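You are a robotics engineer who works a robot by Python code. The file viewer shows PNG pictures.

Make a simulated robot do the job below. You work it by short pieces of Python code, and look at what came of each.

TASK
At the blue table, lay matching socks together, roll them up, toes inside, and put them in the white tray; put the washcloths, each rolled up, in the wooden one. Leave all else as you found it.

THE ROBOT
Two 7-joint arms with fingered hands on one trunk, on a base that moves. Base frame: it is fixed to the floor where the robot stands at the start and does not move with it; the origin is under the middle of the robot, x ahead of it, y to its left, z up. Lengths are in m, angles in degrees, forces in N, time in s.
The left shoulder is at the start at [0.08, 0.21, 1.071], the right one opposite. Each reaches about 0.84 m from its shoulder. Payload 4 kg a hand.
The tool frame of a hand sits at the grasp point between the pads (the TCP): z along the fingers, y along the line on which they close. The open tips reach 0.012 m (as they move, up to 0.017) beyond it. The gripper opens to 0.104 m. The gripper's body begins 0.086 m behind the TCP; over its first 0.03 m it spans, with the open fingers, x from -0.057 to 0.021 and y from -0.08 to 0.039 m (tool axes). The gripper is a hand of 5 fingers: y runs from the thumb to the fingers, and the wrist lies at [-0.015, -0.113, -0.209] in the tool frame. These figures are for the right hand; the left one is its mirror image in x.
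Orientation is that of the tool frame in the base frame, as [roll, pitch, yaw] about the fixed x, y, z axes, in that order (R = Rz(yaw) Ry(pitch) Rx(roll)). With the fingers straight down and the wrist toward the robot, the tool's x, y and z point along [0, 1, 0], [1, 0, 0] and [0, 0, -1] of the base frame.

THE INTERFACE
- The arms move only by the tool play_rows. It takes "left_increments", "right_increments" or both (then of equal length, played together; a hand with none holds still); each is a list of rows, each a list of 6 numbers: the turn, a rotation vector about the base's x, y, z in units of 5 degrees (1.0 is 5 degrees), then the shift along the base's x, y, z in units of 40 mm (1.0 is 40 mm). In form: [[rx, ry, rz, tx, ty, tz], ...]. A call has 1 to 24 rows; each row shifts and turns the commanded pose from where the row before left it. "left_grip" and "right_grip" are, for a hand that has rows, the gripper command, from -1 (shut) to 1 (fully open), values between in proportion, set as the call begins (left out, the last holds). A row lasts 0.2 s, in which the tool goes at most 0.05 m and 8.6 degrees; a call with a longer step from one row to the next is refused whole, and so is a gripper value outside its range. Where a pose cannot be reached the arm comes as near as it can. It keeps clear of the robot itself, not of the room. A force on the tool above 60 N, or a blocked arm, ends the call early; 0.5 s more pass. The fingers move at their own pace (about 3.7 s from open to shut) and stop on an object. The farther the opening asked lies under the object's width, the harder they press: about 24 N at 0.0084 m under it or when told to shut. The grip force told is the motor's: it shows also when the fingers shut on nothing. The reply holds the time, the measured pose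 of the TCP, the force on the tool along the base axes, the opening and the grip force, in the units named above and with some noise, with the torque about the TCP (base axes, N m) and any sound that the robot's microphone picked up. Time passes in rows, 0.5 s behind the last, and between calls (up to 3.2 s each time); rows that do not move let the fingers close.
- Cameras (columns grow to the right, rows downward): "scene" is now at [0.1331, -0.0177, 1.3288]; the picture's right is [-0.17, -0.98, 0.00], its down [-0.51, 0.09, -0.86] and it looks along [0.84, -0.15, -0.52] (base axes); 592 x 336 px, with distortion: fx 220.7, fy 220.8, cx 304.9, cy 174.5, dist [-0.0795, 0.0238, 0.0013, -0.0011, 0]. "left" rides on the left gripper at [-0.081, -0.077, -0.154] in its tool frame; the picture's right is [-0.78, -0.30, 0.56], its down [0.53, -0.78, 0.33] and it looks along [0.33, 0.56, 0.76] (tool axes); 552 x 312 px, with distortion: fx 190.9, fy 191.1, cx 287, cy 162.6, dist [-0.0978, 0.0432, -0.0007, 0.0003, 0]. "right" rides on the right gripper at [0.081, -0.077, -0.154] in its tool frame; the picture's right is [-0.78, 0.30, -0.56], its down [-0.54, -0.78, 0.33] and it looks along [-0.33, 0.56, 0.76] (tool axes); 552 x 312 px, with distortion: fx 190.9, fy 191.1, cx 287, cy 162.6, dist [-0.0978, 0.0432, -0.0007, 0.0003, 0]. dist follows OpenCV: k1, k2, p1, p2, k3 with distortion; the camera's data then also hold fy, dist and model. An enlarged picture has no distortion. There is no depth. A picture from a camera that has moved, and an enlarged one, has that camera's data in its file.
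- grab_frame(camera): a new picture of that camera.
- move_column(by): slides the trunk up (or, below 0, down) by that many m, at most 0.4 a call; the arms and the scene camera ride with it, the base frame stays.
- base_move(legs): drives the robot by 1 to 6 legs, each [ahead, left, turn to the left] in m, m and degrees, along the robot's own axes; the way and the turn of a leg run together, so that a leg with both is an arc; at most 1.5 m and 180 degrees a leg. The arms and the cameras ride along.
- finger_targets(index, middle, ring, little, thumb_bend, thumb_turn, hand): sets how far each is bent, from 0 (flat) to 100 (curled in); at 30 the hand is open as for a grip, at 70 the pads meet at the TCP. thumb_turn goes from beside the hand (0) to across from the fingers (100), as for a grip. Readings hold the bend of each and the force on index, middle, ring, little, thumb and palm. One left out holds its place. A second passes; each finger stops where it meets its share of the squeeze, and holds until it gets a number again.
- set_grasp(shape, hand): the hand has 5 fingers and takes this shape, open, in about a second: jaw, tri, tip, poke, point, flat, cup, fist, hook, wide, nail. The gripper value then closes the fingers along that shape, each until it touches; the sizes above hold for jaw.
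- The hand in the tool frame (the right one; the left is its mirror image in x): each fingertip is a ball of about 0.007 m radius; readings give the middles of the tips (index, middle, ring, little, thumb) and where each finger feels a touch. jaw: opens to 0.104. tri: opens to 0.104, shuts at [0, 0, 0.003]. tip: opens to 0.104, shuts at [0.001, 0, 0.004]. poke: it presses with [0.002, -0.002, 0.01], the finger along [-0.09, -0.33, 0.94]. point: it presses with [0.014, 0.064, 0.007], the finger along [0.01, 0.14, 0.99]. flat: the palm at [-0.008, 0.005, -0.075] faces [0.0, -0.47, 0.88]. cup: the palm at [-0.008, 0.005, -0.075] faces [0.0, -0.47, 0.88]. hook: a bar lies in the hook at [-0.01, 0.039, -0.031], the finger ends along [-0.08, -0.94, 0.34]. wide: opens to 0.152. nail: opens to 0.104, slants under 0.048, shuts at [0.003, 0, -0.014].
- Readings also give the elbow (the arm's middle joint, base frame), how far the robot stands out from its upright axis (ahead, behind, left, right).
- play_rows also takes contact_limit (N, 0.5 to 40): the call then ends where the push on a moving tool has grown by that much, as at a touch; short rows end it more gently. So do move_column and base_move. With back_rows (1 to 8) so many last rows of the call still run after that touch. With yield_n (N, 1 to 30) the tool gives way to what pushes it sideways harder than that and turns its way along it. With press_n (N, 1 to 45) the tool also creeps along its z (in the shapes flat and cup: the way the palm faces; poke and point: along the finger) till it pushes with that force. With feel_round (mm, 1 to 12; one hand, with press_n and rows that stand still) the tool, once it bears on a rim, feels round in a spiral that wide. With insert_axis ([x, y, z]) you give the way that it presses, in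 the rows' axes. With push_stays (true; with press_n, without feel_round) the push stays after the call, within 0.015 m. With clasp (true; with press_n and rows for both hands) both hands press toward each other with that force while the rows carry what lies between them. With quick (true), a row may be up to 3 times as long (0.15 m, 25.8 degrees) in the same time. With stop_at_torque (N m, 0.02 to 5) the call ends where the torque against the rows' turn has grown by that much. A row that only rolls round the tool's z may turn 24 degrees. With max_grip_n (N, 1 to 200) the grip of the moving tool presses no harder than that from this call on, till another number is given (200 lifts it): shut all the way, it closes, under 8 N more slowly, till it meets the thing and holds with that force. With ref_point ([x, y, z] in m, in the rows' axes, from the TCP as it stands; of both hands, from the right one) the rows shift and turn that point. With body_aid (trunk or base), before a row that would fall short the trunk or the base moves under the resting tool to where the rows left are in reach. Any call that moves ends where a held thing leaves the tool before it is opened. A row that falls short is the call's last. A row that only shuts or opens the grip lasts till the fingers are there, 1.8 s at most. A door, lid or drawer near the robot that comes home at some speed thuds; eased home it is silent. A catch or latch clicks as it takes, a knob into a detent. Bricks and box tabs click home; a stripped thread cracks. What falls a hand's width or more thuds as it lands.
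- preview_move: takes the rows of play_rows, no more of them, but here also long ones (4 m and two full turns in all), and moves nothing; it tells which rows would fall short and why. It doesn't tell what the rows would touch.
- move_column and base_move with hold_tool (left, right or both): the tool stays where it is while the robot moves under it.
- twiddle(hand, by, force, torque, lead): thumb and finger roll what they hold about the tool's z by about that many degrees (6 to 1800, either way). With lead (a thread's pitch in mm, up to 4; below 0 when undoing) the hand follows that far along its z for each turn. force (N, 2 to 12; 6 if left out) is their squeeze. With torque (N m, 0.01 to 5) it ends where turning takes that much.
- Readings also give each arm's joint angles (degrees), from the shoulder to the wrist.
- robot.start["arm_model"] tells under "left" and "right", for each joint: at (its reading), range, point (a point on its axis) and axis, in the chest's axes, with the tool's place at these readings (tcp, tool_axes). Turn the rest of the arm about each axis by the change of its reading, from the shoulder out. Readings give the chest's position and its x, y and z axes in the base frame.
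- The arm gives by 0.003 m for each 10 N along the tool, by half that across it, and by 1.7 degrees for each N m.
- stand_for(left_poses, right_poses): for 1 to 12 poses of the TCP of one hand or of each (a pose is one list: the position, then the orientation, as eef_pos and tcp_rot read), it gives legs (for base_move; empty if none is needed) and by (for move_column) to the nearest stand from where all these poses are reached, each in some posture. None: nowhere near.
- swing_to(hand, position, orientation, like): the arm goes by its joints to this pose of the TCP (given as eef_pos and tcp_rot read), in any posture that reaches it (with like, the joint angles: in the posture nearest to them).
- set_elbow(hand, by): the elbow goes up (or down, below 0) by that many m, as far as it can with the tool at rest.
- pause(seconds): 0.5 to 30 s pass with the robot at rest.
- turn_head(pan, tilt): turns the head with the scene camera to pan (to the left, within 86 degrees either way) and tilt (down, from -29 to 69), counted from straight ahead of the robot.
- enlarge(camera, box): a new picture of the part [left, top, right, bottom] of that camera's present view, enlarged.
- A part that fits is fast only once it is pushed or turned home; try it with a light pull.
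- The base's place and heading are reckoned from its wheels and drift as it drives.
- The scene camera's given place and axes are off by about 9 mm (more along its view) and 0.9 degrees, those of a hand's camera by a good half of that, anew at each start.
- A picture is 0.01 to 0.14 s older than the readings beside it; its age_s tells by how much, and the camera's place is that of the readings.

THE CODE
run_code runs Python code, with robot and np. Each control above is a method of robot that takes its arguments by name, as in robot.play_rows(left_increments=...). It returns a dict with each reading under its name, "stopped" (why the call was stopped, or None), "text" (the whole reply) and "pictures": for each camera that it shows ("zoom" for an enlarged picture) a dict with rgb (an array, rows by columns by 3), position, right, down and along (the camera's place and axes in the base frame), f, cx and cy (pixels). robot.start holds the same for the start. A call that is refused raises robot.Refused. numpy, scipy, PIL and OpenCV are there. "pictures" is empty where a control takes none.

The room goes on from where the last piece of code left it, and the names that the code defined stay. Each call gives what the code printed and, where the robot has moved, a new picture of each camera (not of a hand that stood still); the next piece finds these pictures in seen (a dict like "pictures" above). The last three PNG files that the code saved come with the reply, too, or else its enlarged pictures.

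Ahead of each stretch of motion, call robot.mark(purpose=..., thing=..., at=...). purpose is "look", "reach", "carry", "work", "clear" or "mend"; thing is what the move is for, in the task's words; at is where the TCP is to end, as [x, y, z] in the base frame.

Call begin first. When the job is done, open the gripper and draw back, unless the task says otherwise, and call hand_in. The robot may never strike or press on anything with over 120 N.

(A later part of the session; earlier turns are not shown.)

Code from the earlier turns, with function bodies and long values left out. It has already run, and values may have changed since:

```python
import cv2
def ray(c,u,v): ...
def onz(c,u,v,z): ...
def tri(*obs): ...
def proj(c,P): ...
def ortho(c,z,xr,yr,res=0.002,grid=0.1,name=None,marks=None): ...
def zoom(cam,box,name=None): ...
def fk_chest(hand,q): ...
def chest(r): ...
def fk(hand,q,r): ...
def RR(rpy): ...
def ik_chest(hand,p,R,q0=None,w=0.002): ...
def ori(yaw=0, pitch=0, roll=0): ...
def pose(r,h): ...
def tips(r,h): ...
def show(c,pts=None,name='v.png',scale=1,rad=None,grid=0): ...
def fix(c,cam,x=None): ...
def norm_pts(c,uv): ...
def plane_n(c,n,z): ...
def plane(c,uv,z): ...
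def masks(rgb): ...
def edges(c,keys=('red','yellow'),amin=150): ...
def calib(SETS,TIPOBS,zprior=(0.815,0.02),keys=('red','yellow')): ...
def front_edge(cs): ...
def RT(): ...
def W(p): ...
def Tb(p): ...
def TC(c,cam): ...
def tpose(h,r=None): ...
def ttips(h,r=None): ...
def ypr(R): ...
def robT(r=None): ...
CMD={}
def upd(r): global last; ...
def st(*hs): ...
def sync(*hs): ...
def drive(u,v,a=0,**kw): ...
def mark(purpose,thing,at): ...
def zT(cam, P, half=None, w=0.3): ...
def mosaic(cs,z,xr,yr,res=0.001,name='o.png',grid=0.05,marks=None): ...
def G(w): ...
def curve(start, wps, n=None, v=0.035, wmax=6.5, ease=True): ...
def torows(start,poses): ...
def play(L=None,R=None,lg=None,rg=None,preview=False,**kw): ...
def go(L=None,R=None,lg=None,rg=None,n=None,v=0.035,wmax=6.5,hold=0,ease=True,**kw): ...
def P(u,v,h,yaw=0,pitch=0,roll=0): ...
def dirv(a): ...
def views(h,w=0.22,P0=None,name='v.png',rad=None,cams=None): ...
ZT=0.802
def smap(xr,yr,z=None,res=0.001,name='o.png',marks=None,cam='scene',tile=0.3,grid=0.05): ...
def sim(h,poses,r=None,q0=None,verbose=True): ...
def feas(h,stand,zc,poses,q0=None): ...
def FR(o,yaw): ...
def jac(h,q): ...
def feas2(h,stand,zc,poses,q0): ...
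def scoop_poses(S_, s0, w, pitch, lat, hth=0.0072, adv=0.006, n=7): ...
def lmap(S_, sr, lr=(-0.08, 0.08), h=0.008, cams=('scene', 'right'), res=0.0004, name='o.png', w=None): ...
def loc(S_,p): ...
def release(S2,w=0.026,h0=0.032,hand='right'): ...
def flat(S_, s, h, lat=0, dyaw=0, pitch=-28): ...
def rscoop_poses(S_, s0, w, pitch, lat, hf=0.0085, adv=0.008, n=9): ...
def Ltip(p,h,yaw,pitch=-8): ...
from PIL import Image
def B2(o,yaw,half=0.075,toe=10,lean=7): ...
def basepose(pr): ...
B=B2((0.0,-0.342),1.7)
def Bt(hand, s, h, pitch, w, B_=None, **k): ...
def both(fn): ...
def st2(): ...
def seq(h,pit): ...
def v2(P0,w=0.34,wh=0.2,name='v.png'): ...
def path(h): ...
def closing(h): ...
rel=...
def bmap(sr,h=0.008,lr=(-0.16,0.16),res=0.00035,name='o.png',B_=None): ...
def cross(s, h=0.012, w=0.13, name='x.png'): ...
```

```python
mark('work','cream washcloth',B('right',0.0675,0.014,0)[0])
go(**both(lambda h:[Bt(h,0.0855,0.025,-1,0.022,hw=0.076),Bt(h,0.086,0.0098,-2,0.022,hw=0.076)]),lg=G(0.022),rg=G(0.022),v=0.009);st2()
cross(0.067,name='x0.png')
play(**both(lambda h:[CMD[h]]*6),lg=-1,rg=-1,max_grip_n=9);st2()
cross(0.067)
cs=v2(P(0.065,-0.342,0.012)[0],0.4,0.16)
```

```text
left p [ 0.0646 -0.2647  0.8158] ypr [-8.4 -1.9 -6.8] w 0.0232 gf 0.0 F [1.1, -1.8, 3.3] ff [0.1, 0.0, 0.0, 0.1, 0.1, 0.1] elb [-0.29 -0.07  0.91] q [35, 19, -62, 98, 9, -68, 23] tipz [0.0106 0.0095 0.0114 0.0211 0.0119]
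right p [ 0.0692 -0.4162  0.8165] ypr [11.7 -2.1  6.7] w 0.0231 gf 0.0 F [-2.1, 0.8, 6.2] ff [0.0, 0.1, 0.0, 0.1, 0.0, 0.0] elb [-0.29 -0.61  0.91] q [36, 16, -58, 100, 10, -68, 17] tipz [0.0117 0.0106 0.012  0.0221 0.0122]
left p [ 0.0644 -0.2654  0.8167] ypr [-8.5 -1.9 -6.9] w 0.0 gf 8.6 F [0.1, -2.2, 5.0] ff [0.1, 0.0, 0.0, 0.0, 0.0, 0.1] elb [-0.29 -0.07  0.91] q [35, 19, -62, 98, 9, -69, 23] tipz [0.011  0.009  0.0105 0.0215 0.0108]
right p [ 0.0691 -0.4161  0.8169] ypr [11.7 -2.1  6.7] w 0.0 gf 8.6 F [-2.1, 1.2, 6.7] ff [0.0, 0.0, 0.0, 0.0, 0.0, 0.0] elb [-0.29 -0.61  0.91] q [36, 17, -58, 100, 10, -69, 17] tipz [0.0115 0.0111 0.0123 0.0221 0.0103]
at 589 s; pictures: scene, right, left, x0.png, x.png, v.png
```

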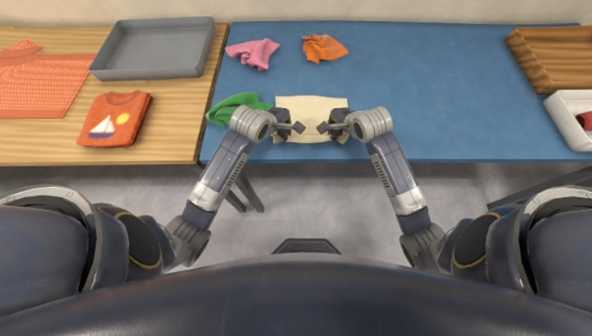

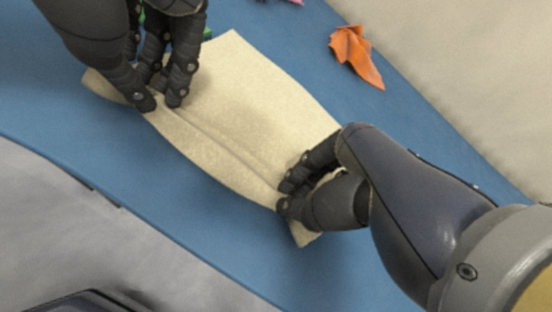

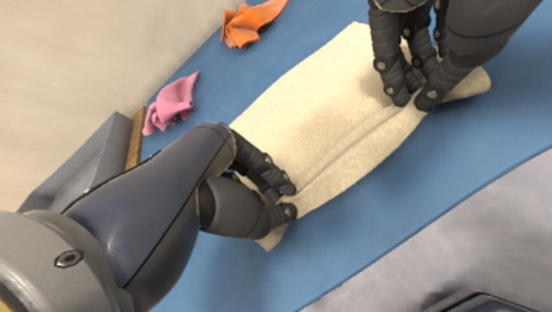

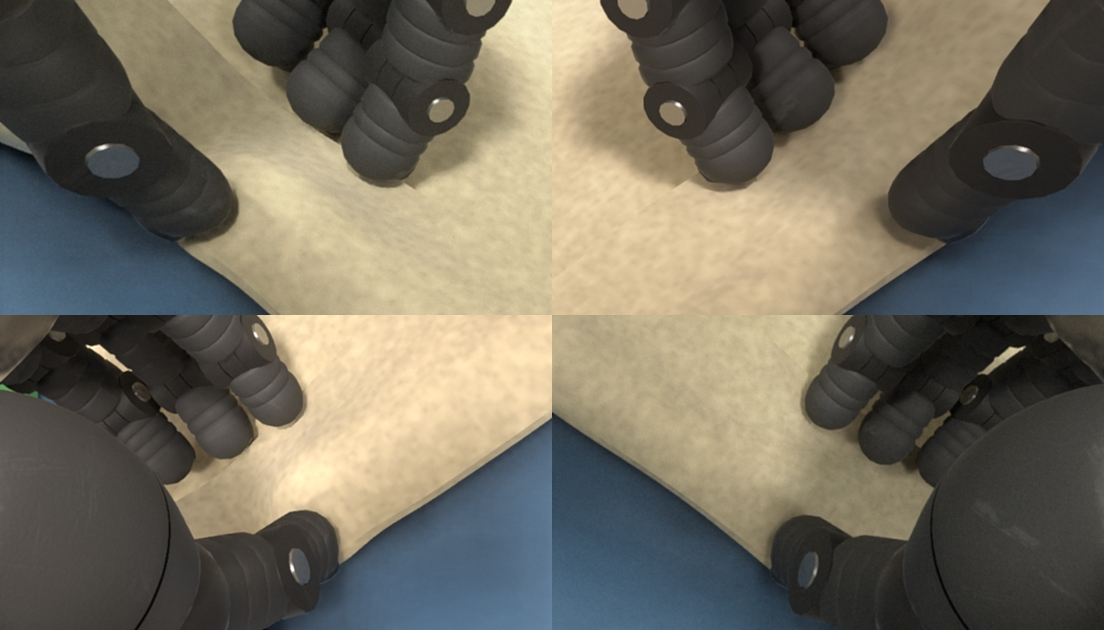

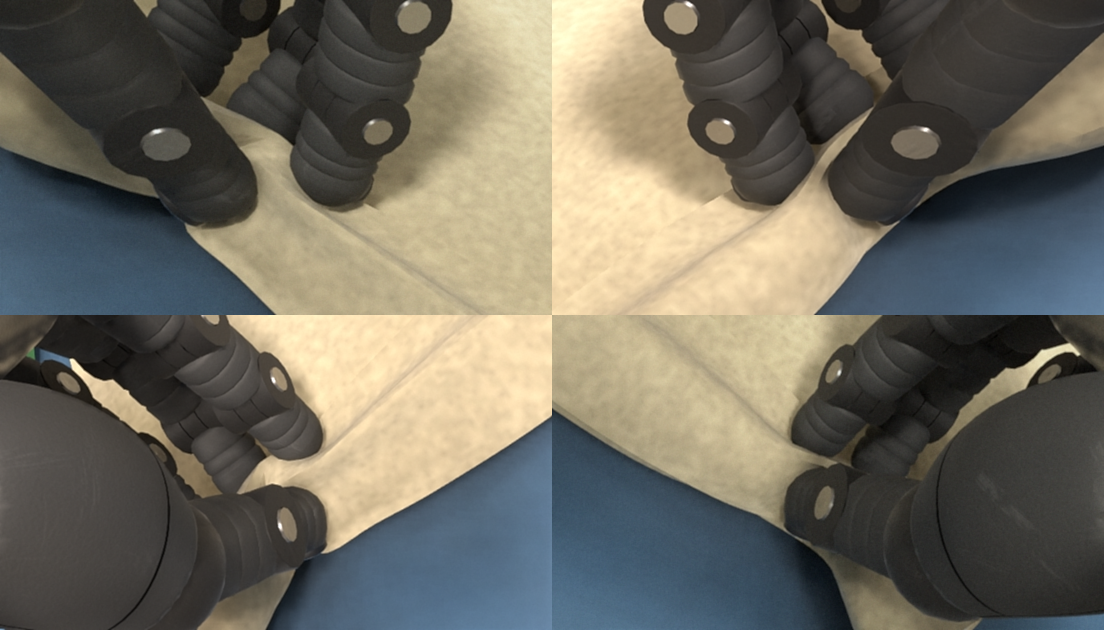

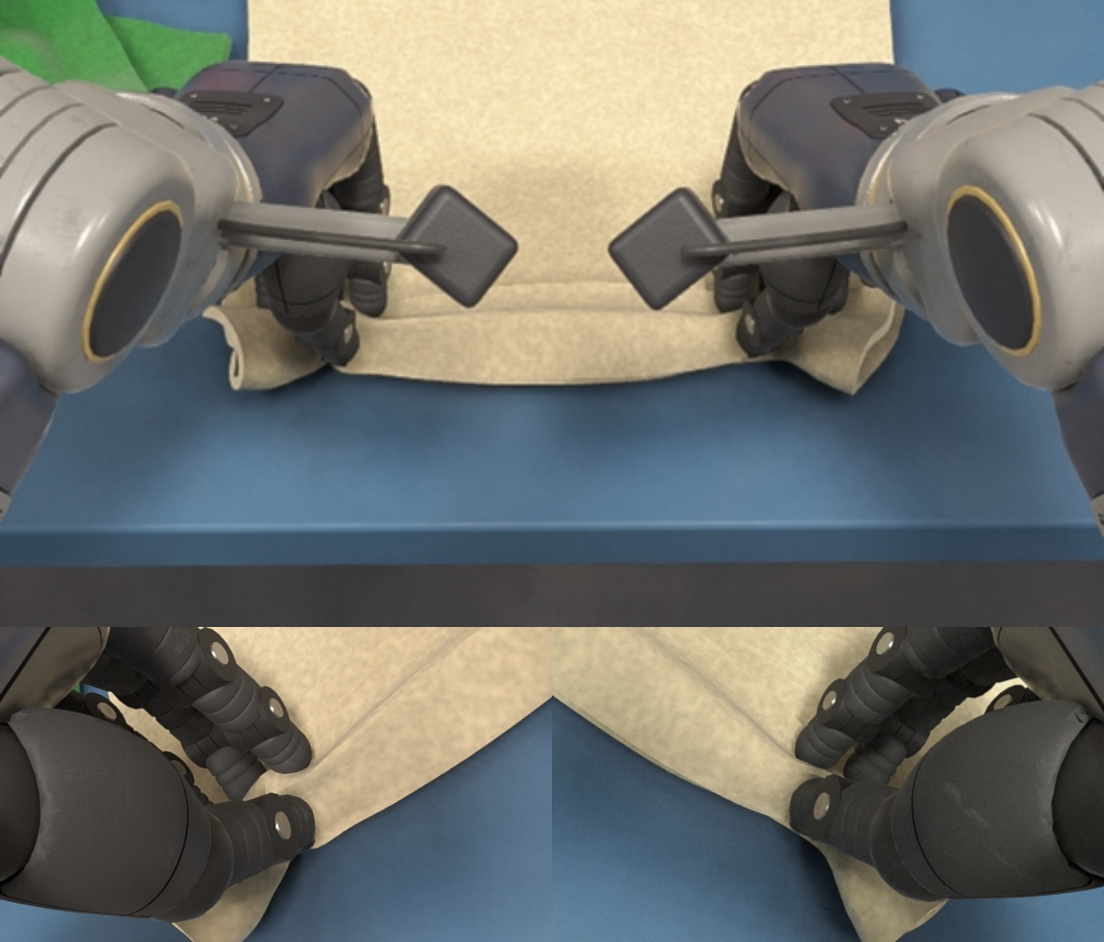

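```python
def ends(s,h=0.015,w=0.11,name='e.png',lat=0.12):
    ims=[show(zT('scene',B(t,s,h,hw=lat)[0],w=w),None,None) for t in ('left','right')]
    Image.fromarray(np.hstack(ims)).save(name)
ends(0.06)
```

```text
at 589 s; pictures: e.png
```

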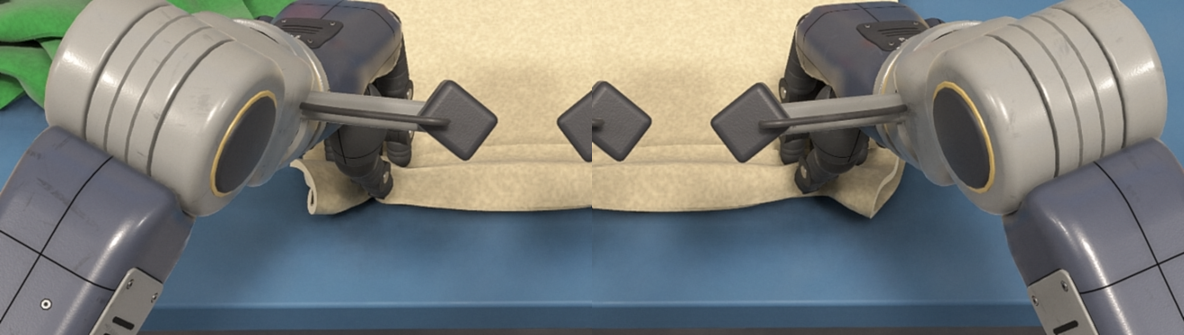

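```python
go(**both(lambda h:[B(h,0.068,0.026,6,hw=0.077),B(h,0.075,0.036,24,hw=0.078)]),v=0.008,wmax=6);st2()
cross(0.07,0.025)
cs=v2(P(0.07,-0.342,0.02)[0],0.36,0.16)
```

```text
left p [ 0.0721 -0.2636  0.8378] ypr [ -9.4  23.7 -11.7] w 0.0 gf 8.9 F [-2.1, -3.4, 1.0] ff [0.1, 0.1, 0.0, 0.0, 0.0, 0.1] elb [-0.18 -0.05  0.97] q [20, 42, -51, 80, 37, -90, 28] tipz [0.0297 0.0274 0.0301 0.0378 0.0365]
right p [ 0.0754 -0.4167  0.8362] ypr [12.8 23.8 11.5] w 0.0 gf 9.1 F [-1.4, 3.5, 0.6] ff [0.0, 0.0, 0.0, 0.1, 0.0, 0.0] elb [-0.17 -0.63  0.96] q [21, 40, -48, 80, 35, -92, 24] tipz [0.0277 0.0264 0.0282 0.0354 0.0332]
at 591 s; pictures: scene, right, left, x.png, v.png
```

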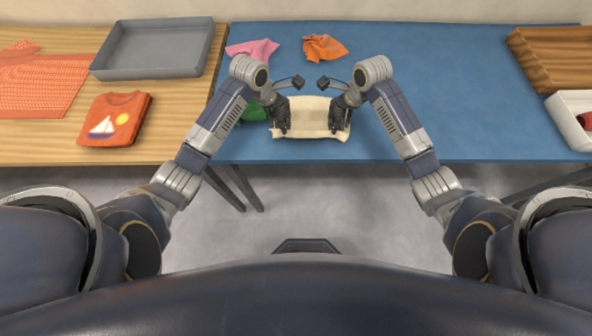

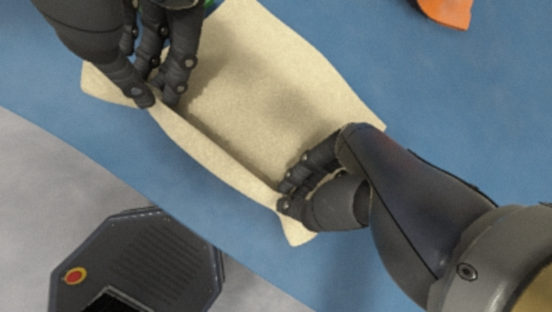

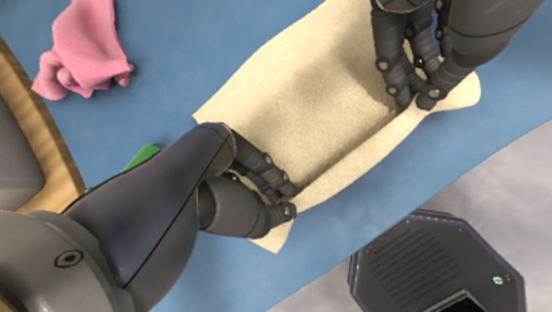

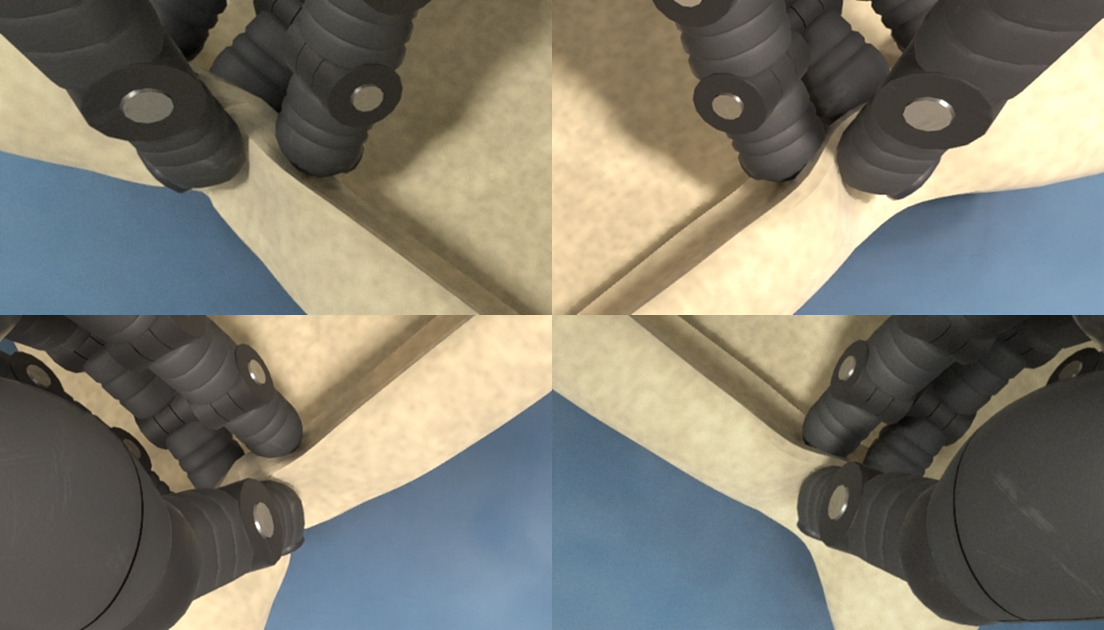

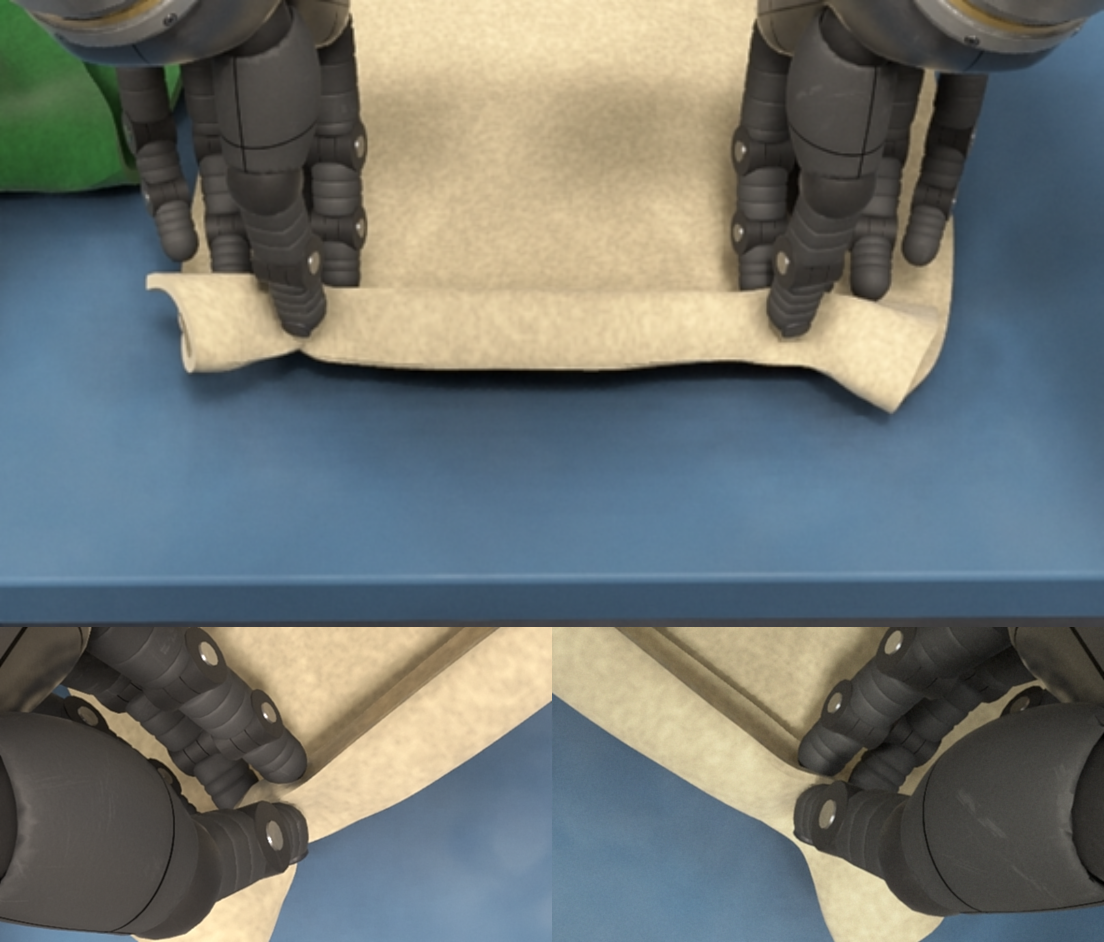

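```python
def ends(s,h=0.015,name='e.png',lat=0.118,r=0.04):
    ims=[]
    for t in ('left','right'):
        p=B(t,s,h,hw=lat)[0];c=zT('scene',p,w=0.2);a=proj(c,p);b=proj(c,p+[0,r,0]);k=int(abs(np.ravel(a)[0]-np.ravel(b)[0]));x,y=[int(q) for q in np.ravel(a)[:2]]
        ims.append(cv2.resize(c['rgb'][max(0,y-k):y+k,x-k:x+k],(500,500),interpolation=cv2.INTER_CUBIC))
    Image.fromarray(np.hstack(ims)).save(name)
ends(0.065,0.025)
ims=[show(zT(c,B('left',0.075,0.02,hw=0.0)[0],w=0.16),None,None) for c in ('left','right')]
Image.fromarray(np.hstack(ims)).save('x.png')
```

```text
at 591 s; pictures: e.png, x.png
```

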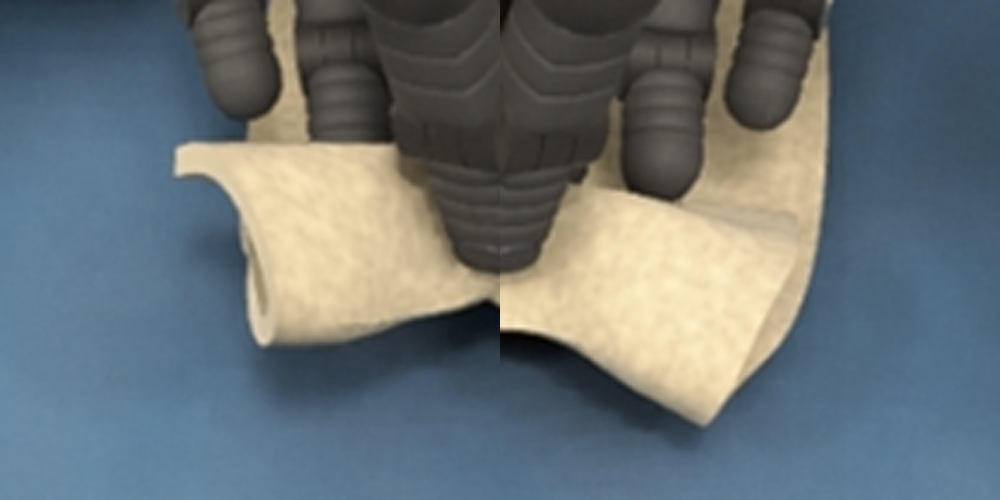

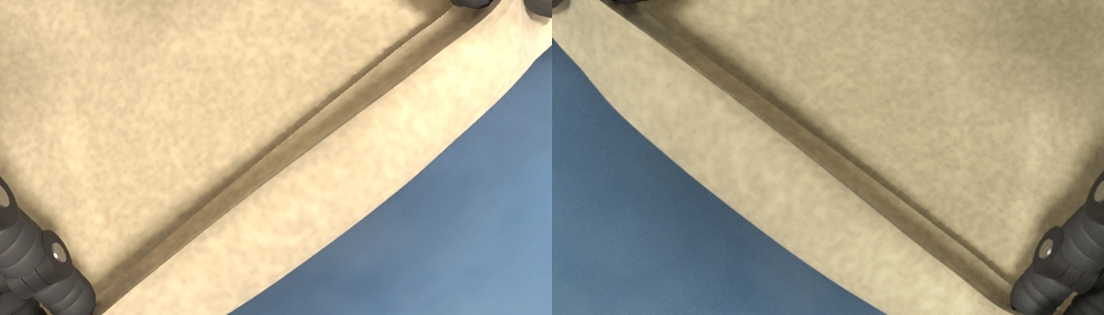

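```python
go(**both(lambda h:[B(h,0.078,0.035,42,hw=0.078),B(h,0.088,0.027,50,hw=0.078),B(h,0.1,0.021,52,hw=0.078)]),v=0.008,wmax=6);st2()
cross(0.09,0.02)
ends(0.09,0.02)
cs=v2(P(0.09,-0.342,0.02)[0],0.36,0.16)
```

```text
left p [ 0.098  -0.2636  0.8244] ypr [-14.6  50.9 -20.1] w 0.0 gf 9.2 F [-1.2, -2.0, 3.0] ff [0.0, 0.1, 0.1, 0.0, 0.0, 0.0] elb [-0.09 -0.11  1.05] q [1, 63, -43, 27, 54, -96, 15] tipz [0.0152 0.0137 0.0162 0.0186 0.0285]
right p [ 0.1008 -0.4156  0.8248] ypr [18.  50.9 20.1] w 0.0 gf 8.9 F [-3.6, 1.4, 9.2] ff [0.0, 0.1, 0.1, 0.1, 0.0, 0.1] elb [-0.09 -0.57  1.04] q [3, 62, -40, 30, 50, -97, 13] tipz [0.0145 0.0158 0.0144 0.0171 0.0259]
at 593 s; pictures: scene, right, left, x.png, e.png, v.png
```

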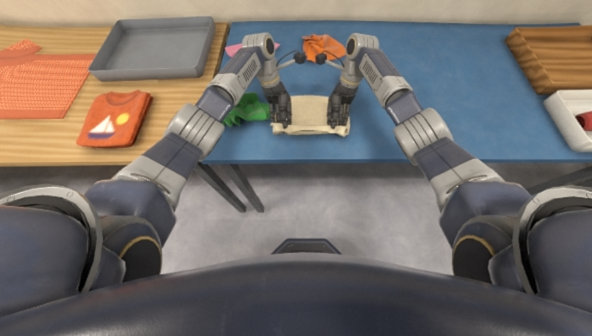

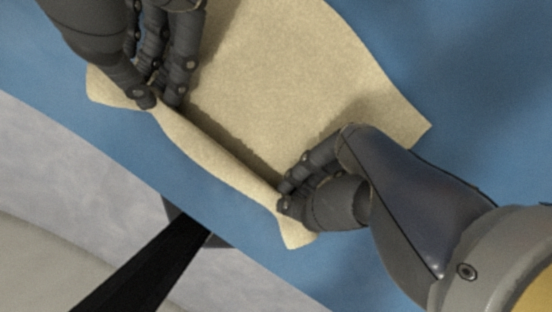

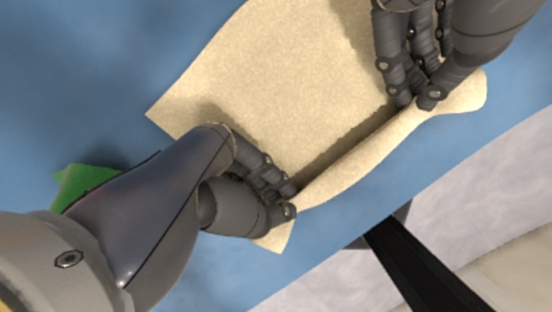

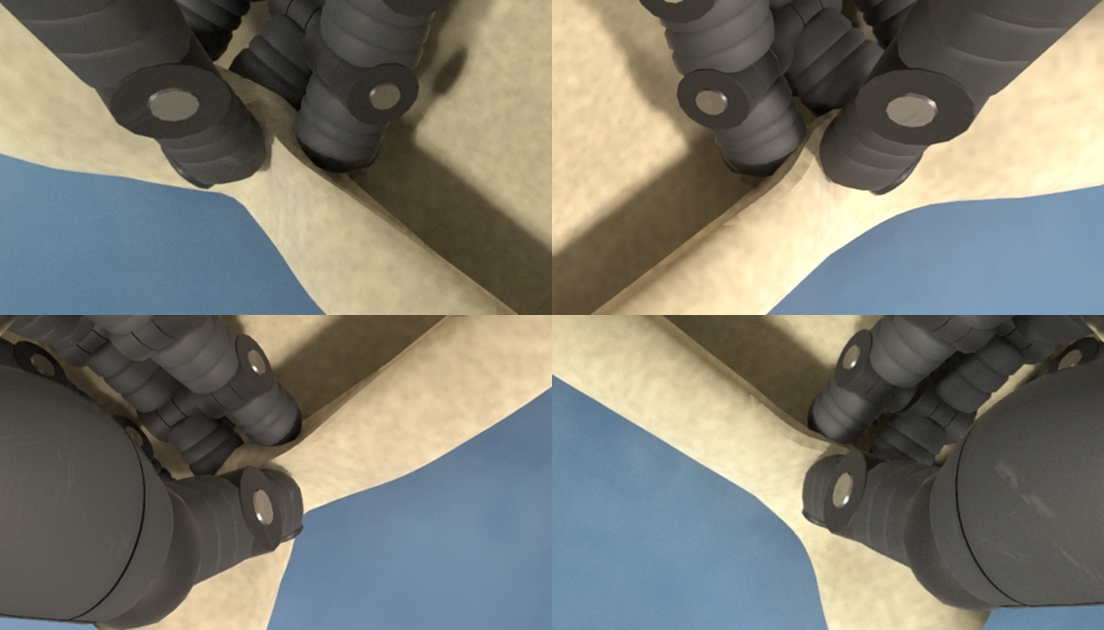

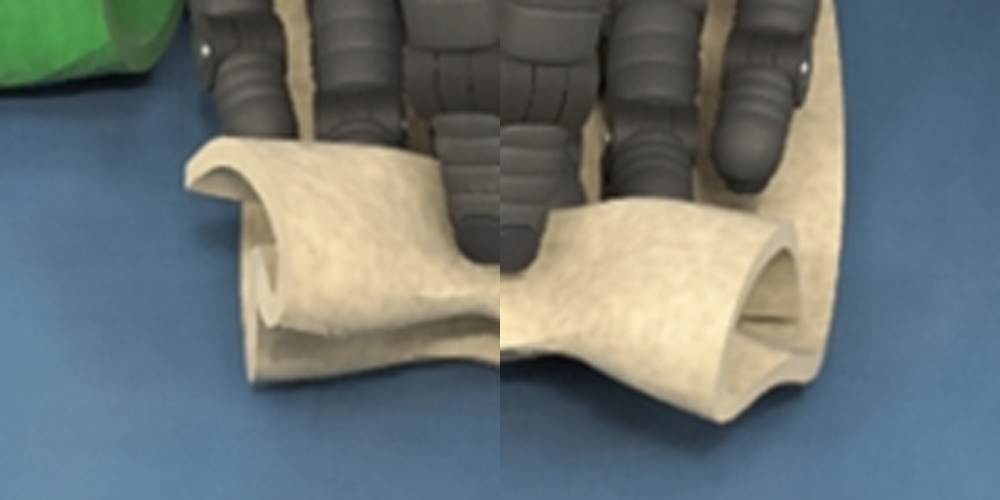

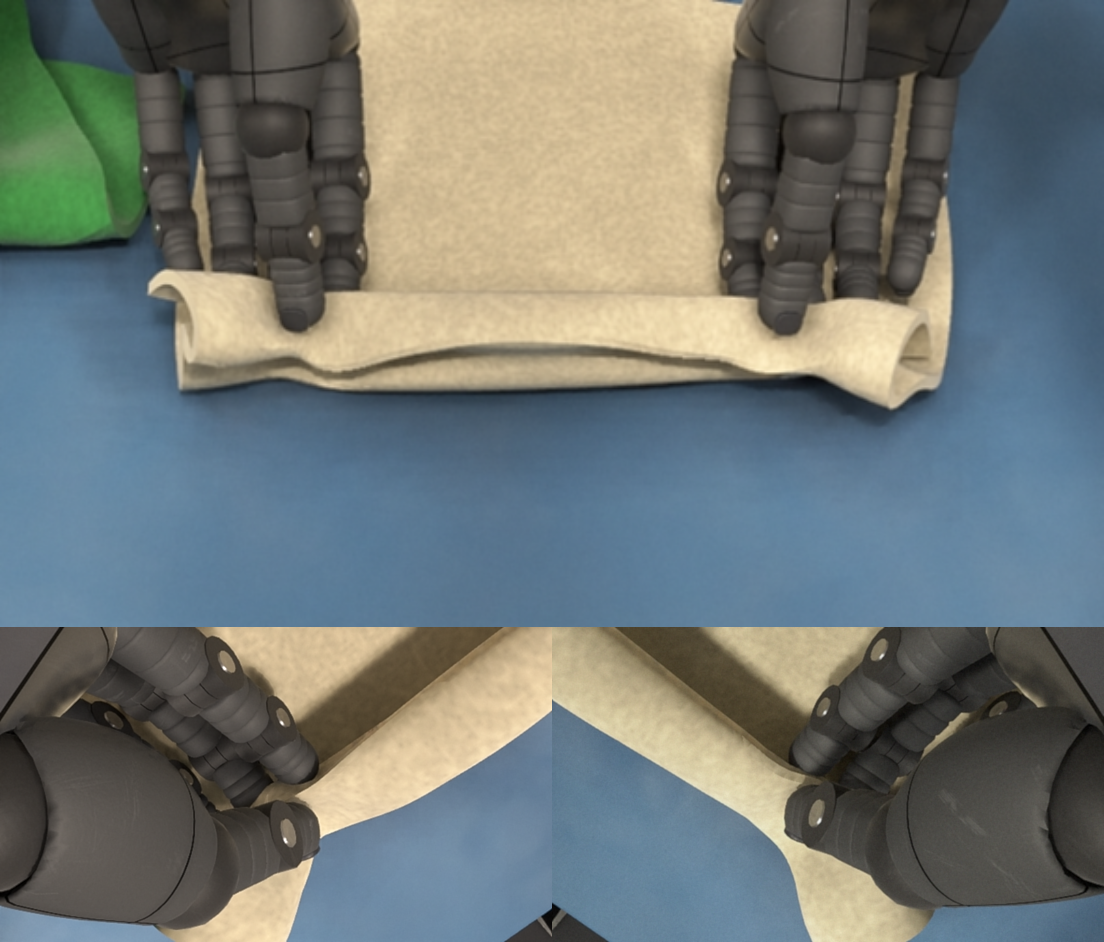

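```python
rel=[(0.104,0.0165,49,0.005),(0.109,0.017,43,0.011),(0.114,0.017,36,0.016),(0.119,0.017,30,0.018),(0.122,0.017,25,0.018)]
play(**both(lambda h:[Bt(h,s,z,p,w,hw=0.078) for s,z,p,w in rel]),lg=G(0.018),rg=G(0.018));st2()
cross(0.095,0.02)
ends(0.09,0.02)
cs=v2(P(0.09,-0.342,0.02)[0],0.36,0.16)
```

```text
left p [ 0.1075 -0.261   0.8287] ypr [ -9.4  24.4 -12. ] w 0.0199 gf 0.0 F [-0.6, 0.5, 0.7] ff [0.1, 0.0, 0.0, 0.1, 0.0, 0.0] elb [-0.16 -0.05  0.99] q [17, 48, -50, 69, 40, -86, 26] tipz [0.0178 0.0143 0.0155 0.0211 0.0313]
right p [ 0.1104 -0.4176  0.8275] ypr [12.4 24.6 11.4] w 0.0188 gf 0.0 F [-1.4, 0.7, 1.6] ff [0.0, 0.0, 0.1, 0.0, 0.0, 0.0] elb [-0.15 -0.62  0.98] q [18, 46, -47, 70, 38, -87, 22] tipz [0.0163 0.0127 0.0128 0.021  0.03  ]
at 595 s; pictures: scene, right, left, x.png, e.png, v.png
```

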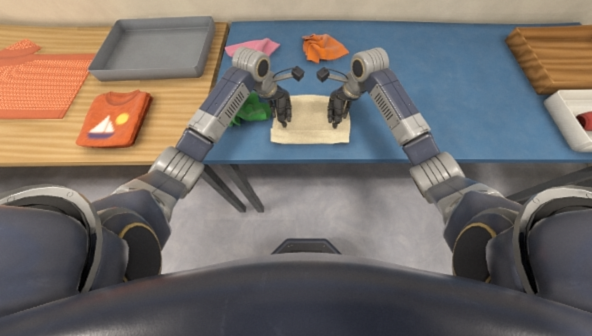

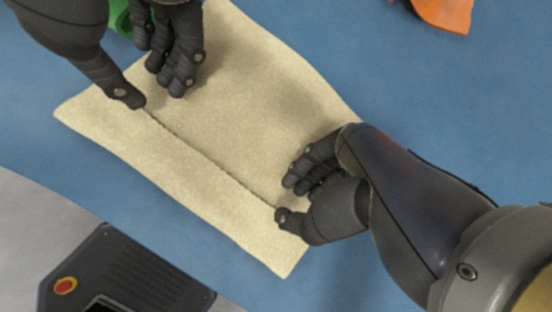

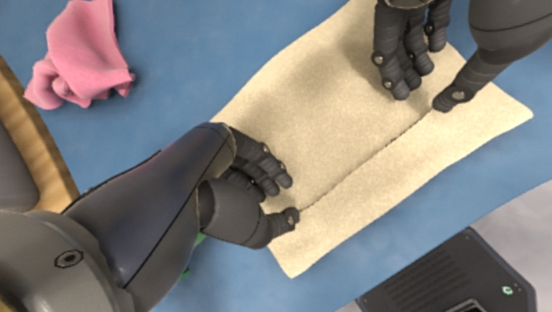

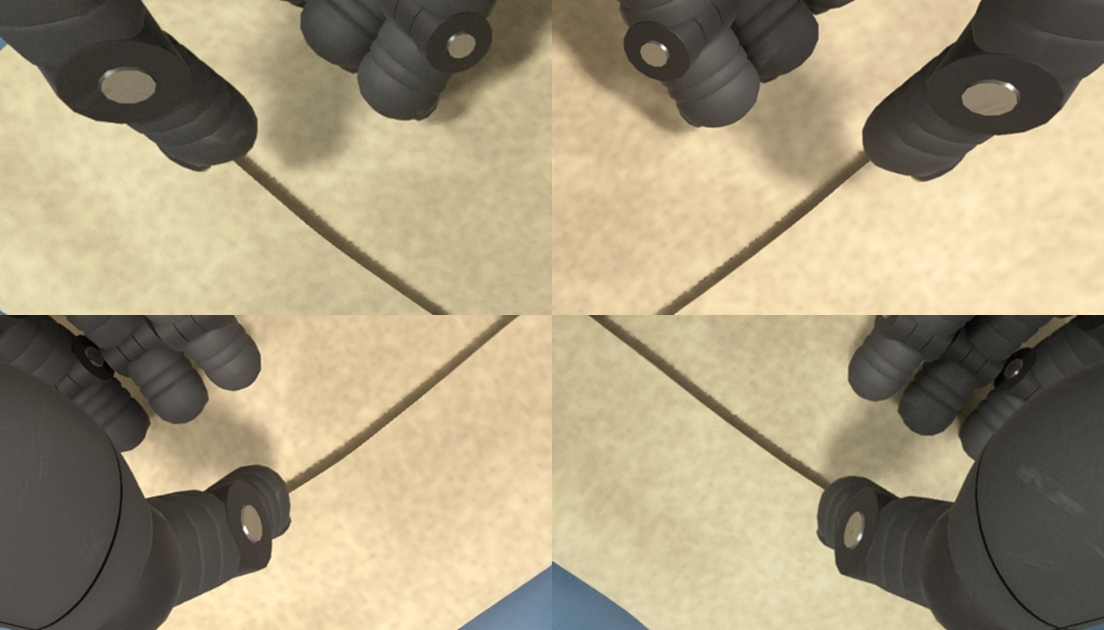

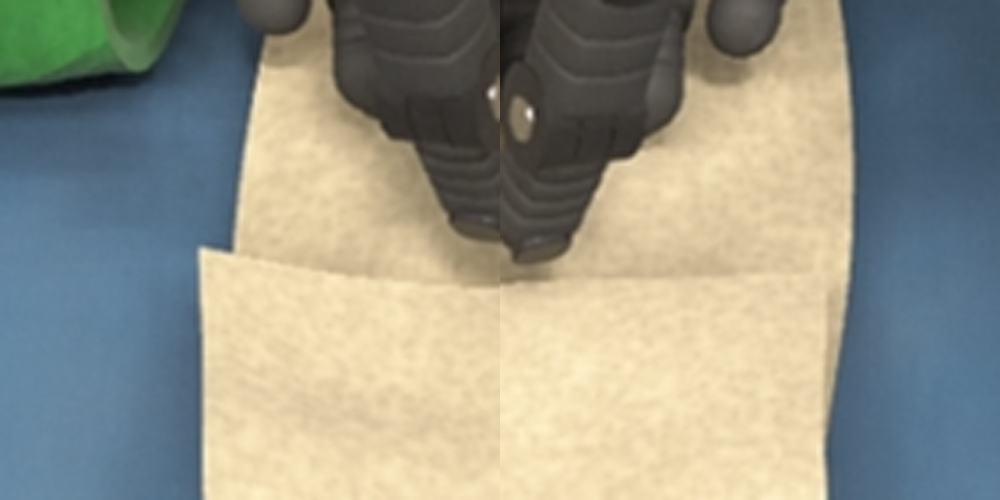

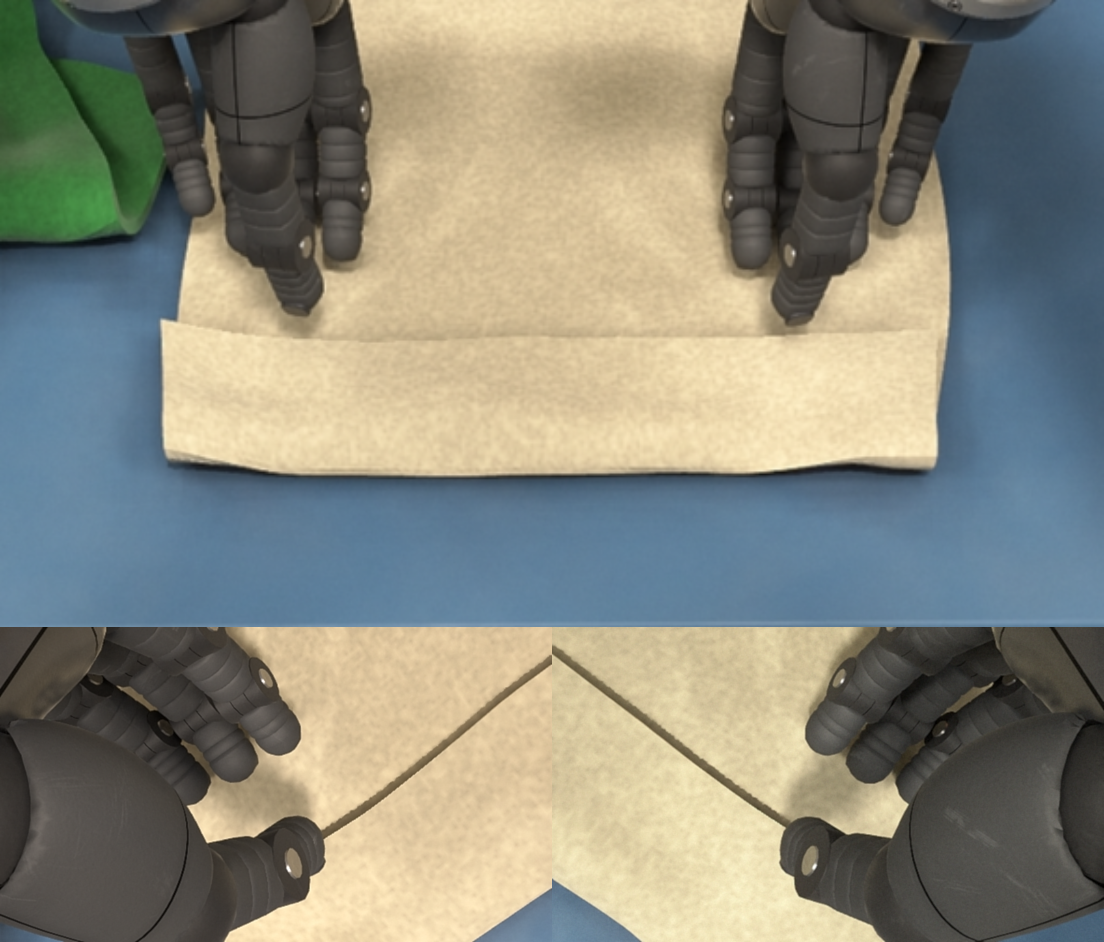

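```python
bmap((0.0,0.13),name='o0.png')
mark('mend','cream washcloth',Bt('right',0.062,0.015,27,0.019)[0])
hz={'left':0.0135,'right':0.0155}
play(**both(lambda h:[Bt(h,s,hz[h]+dz,p,0.019,hw=0.077) for s,dz,p in ((0.118,0.002,26),(0.111,0.0005,27),(0.103,0,27),(0.095,0,27),(0.087,0,27),(0.079,0,27),(0.071,0,27),(0.065,0,27),(0.063,0,27))]));st2()
cross(0.05,0.012)
bmap((-0.03,0.10))
```

```text
left p [ 0.0474 -0.264   0.8258] ypr [ -9.6  26.6 -12.4] w 0.0199 gf 0.2 F [1.8, 0.0, 1.3] ff [0.0, 0.0, 0.1, 0.0, 0.1, 0.0] elb [-0.19 -0.05  0.96] q [22, 39, -52, 82, 37, -92, 29] tipz [0.0145 0.0108 0.012  0.0173 0.0291]
right p [ 0.051  -0.4176  0.8268] ypr [12.7 26.8 12. ] w 0.0188 gf 0.1 F [-1.2, 0.5, 0.6] ff [0.0, 0.0, 0.0, 0.0, 0.0, 0.0] elb [-0.19 -0.63  0.95] q [23, 38, -49, 83, 35, -94, 26] tipz [0.0152 0.0115 0.0113 0.0193 0.03  ]
at 597 s; pictures: scene, right, left, o0.png, x.png, o.png
```

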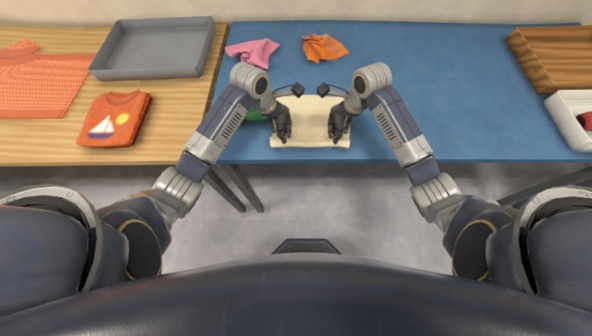

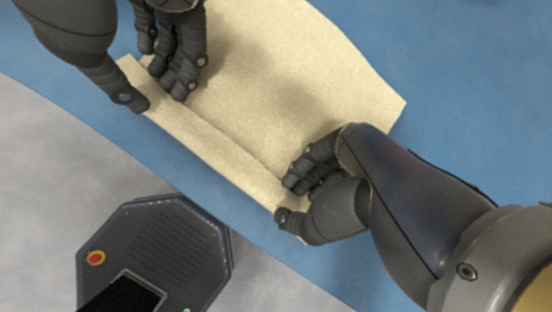

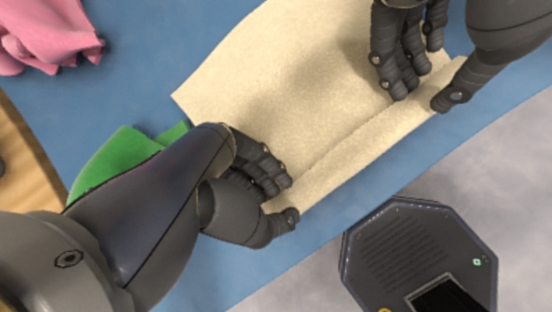

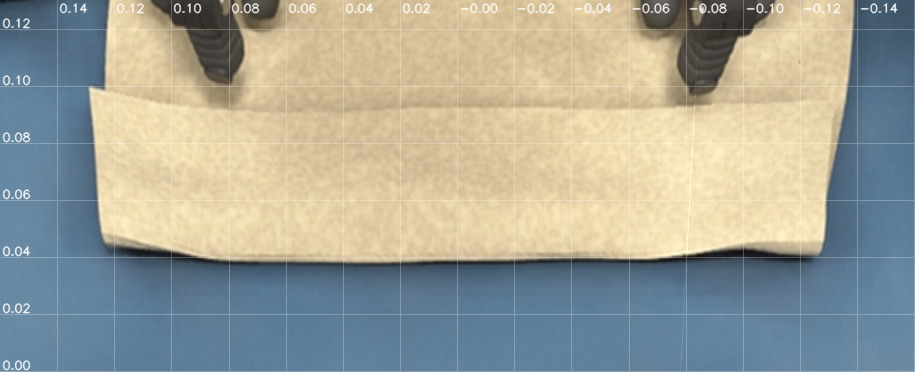

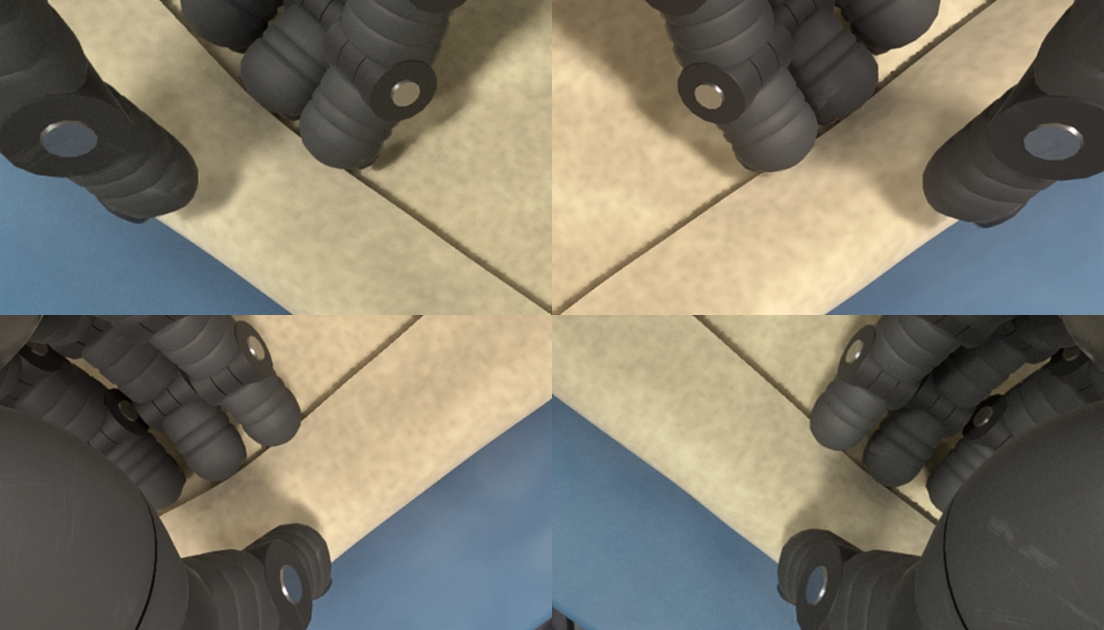

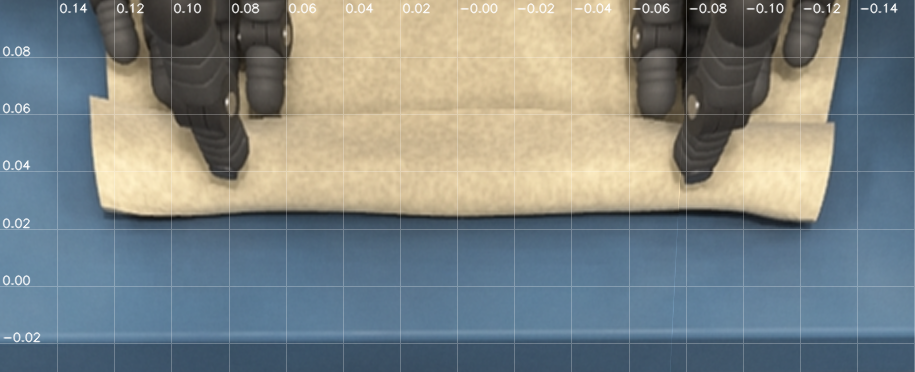

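```python
mark('work','cream washcloth',Bt('right',-0.009,0.0108,-36,0.03)[0])
hz={'left':0.0098,'right':0.0106}
def path(h):
    a=[Bt(h,s,z,p,w,hw=0.076) for s,z,p,w in ((0.064,0.02,23,0.024),(0.061,0.027,17,0.028),(0.055,0.03,11,0.03),(0.05,0.026,6,0.03),(0.048,0.019,3,0.03),(0.048,0.013,1,0.03))]
    b=[Bt(h,s,hz[h]+max(0,-p)*1e-5,p,0.03,hw=0.076) for s,p in ((0.048,0),(0.045,0),(0.039,0),(0.032,-1),(0.025,-3),(0.018,-7),(0.011,-13),(0.004,-20),(-0.002,-27),(-0.007,-33),(-0.009,-36))]
    return a+b
play(**both(path),lg=G(0.03),rg=G(0.03));st2()
cs=v2(P(-0.02,-0.342,0.003)[0],0.4,0.16);cross(-0.02,0.0)
```

```text
left p [-0.0321 -0.268   0.803 ] ypr [-10.9 -35.5   0.1] w 0.0302 gf 0.0 F [1.5, -1.6, 3.4] ff [0.0, 0.0, 0.0, 0.0, 0.0, 0.0] elb [-0.53 -0.17  0.96] q [12, -34, -24, 107, 5, -4, -19] tipz [ 0.0111  0.0104  0.0139  0.0255 -0.0147]
right p [-0.0292 -0.4189  0.8034] ypr [ 13.8 -35.5  -0. ] w 0.0298 gf 0.0 F [-0.5, 1.2, 3.6] ff [0.0, 0.1, 0.0, 0.0, 0.0, 0.0] elb [-0.52 -0.54  0.96] q [7, -34, -18, 108, 19, -4, -29] tipz [ 0.0115  0.0105  0.0139  0.0252 -0.0134]
at 602 s; pictures: scene, right, left, v.png, x.png
```

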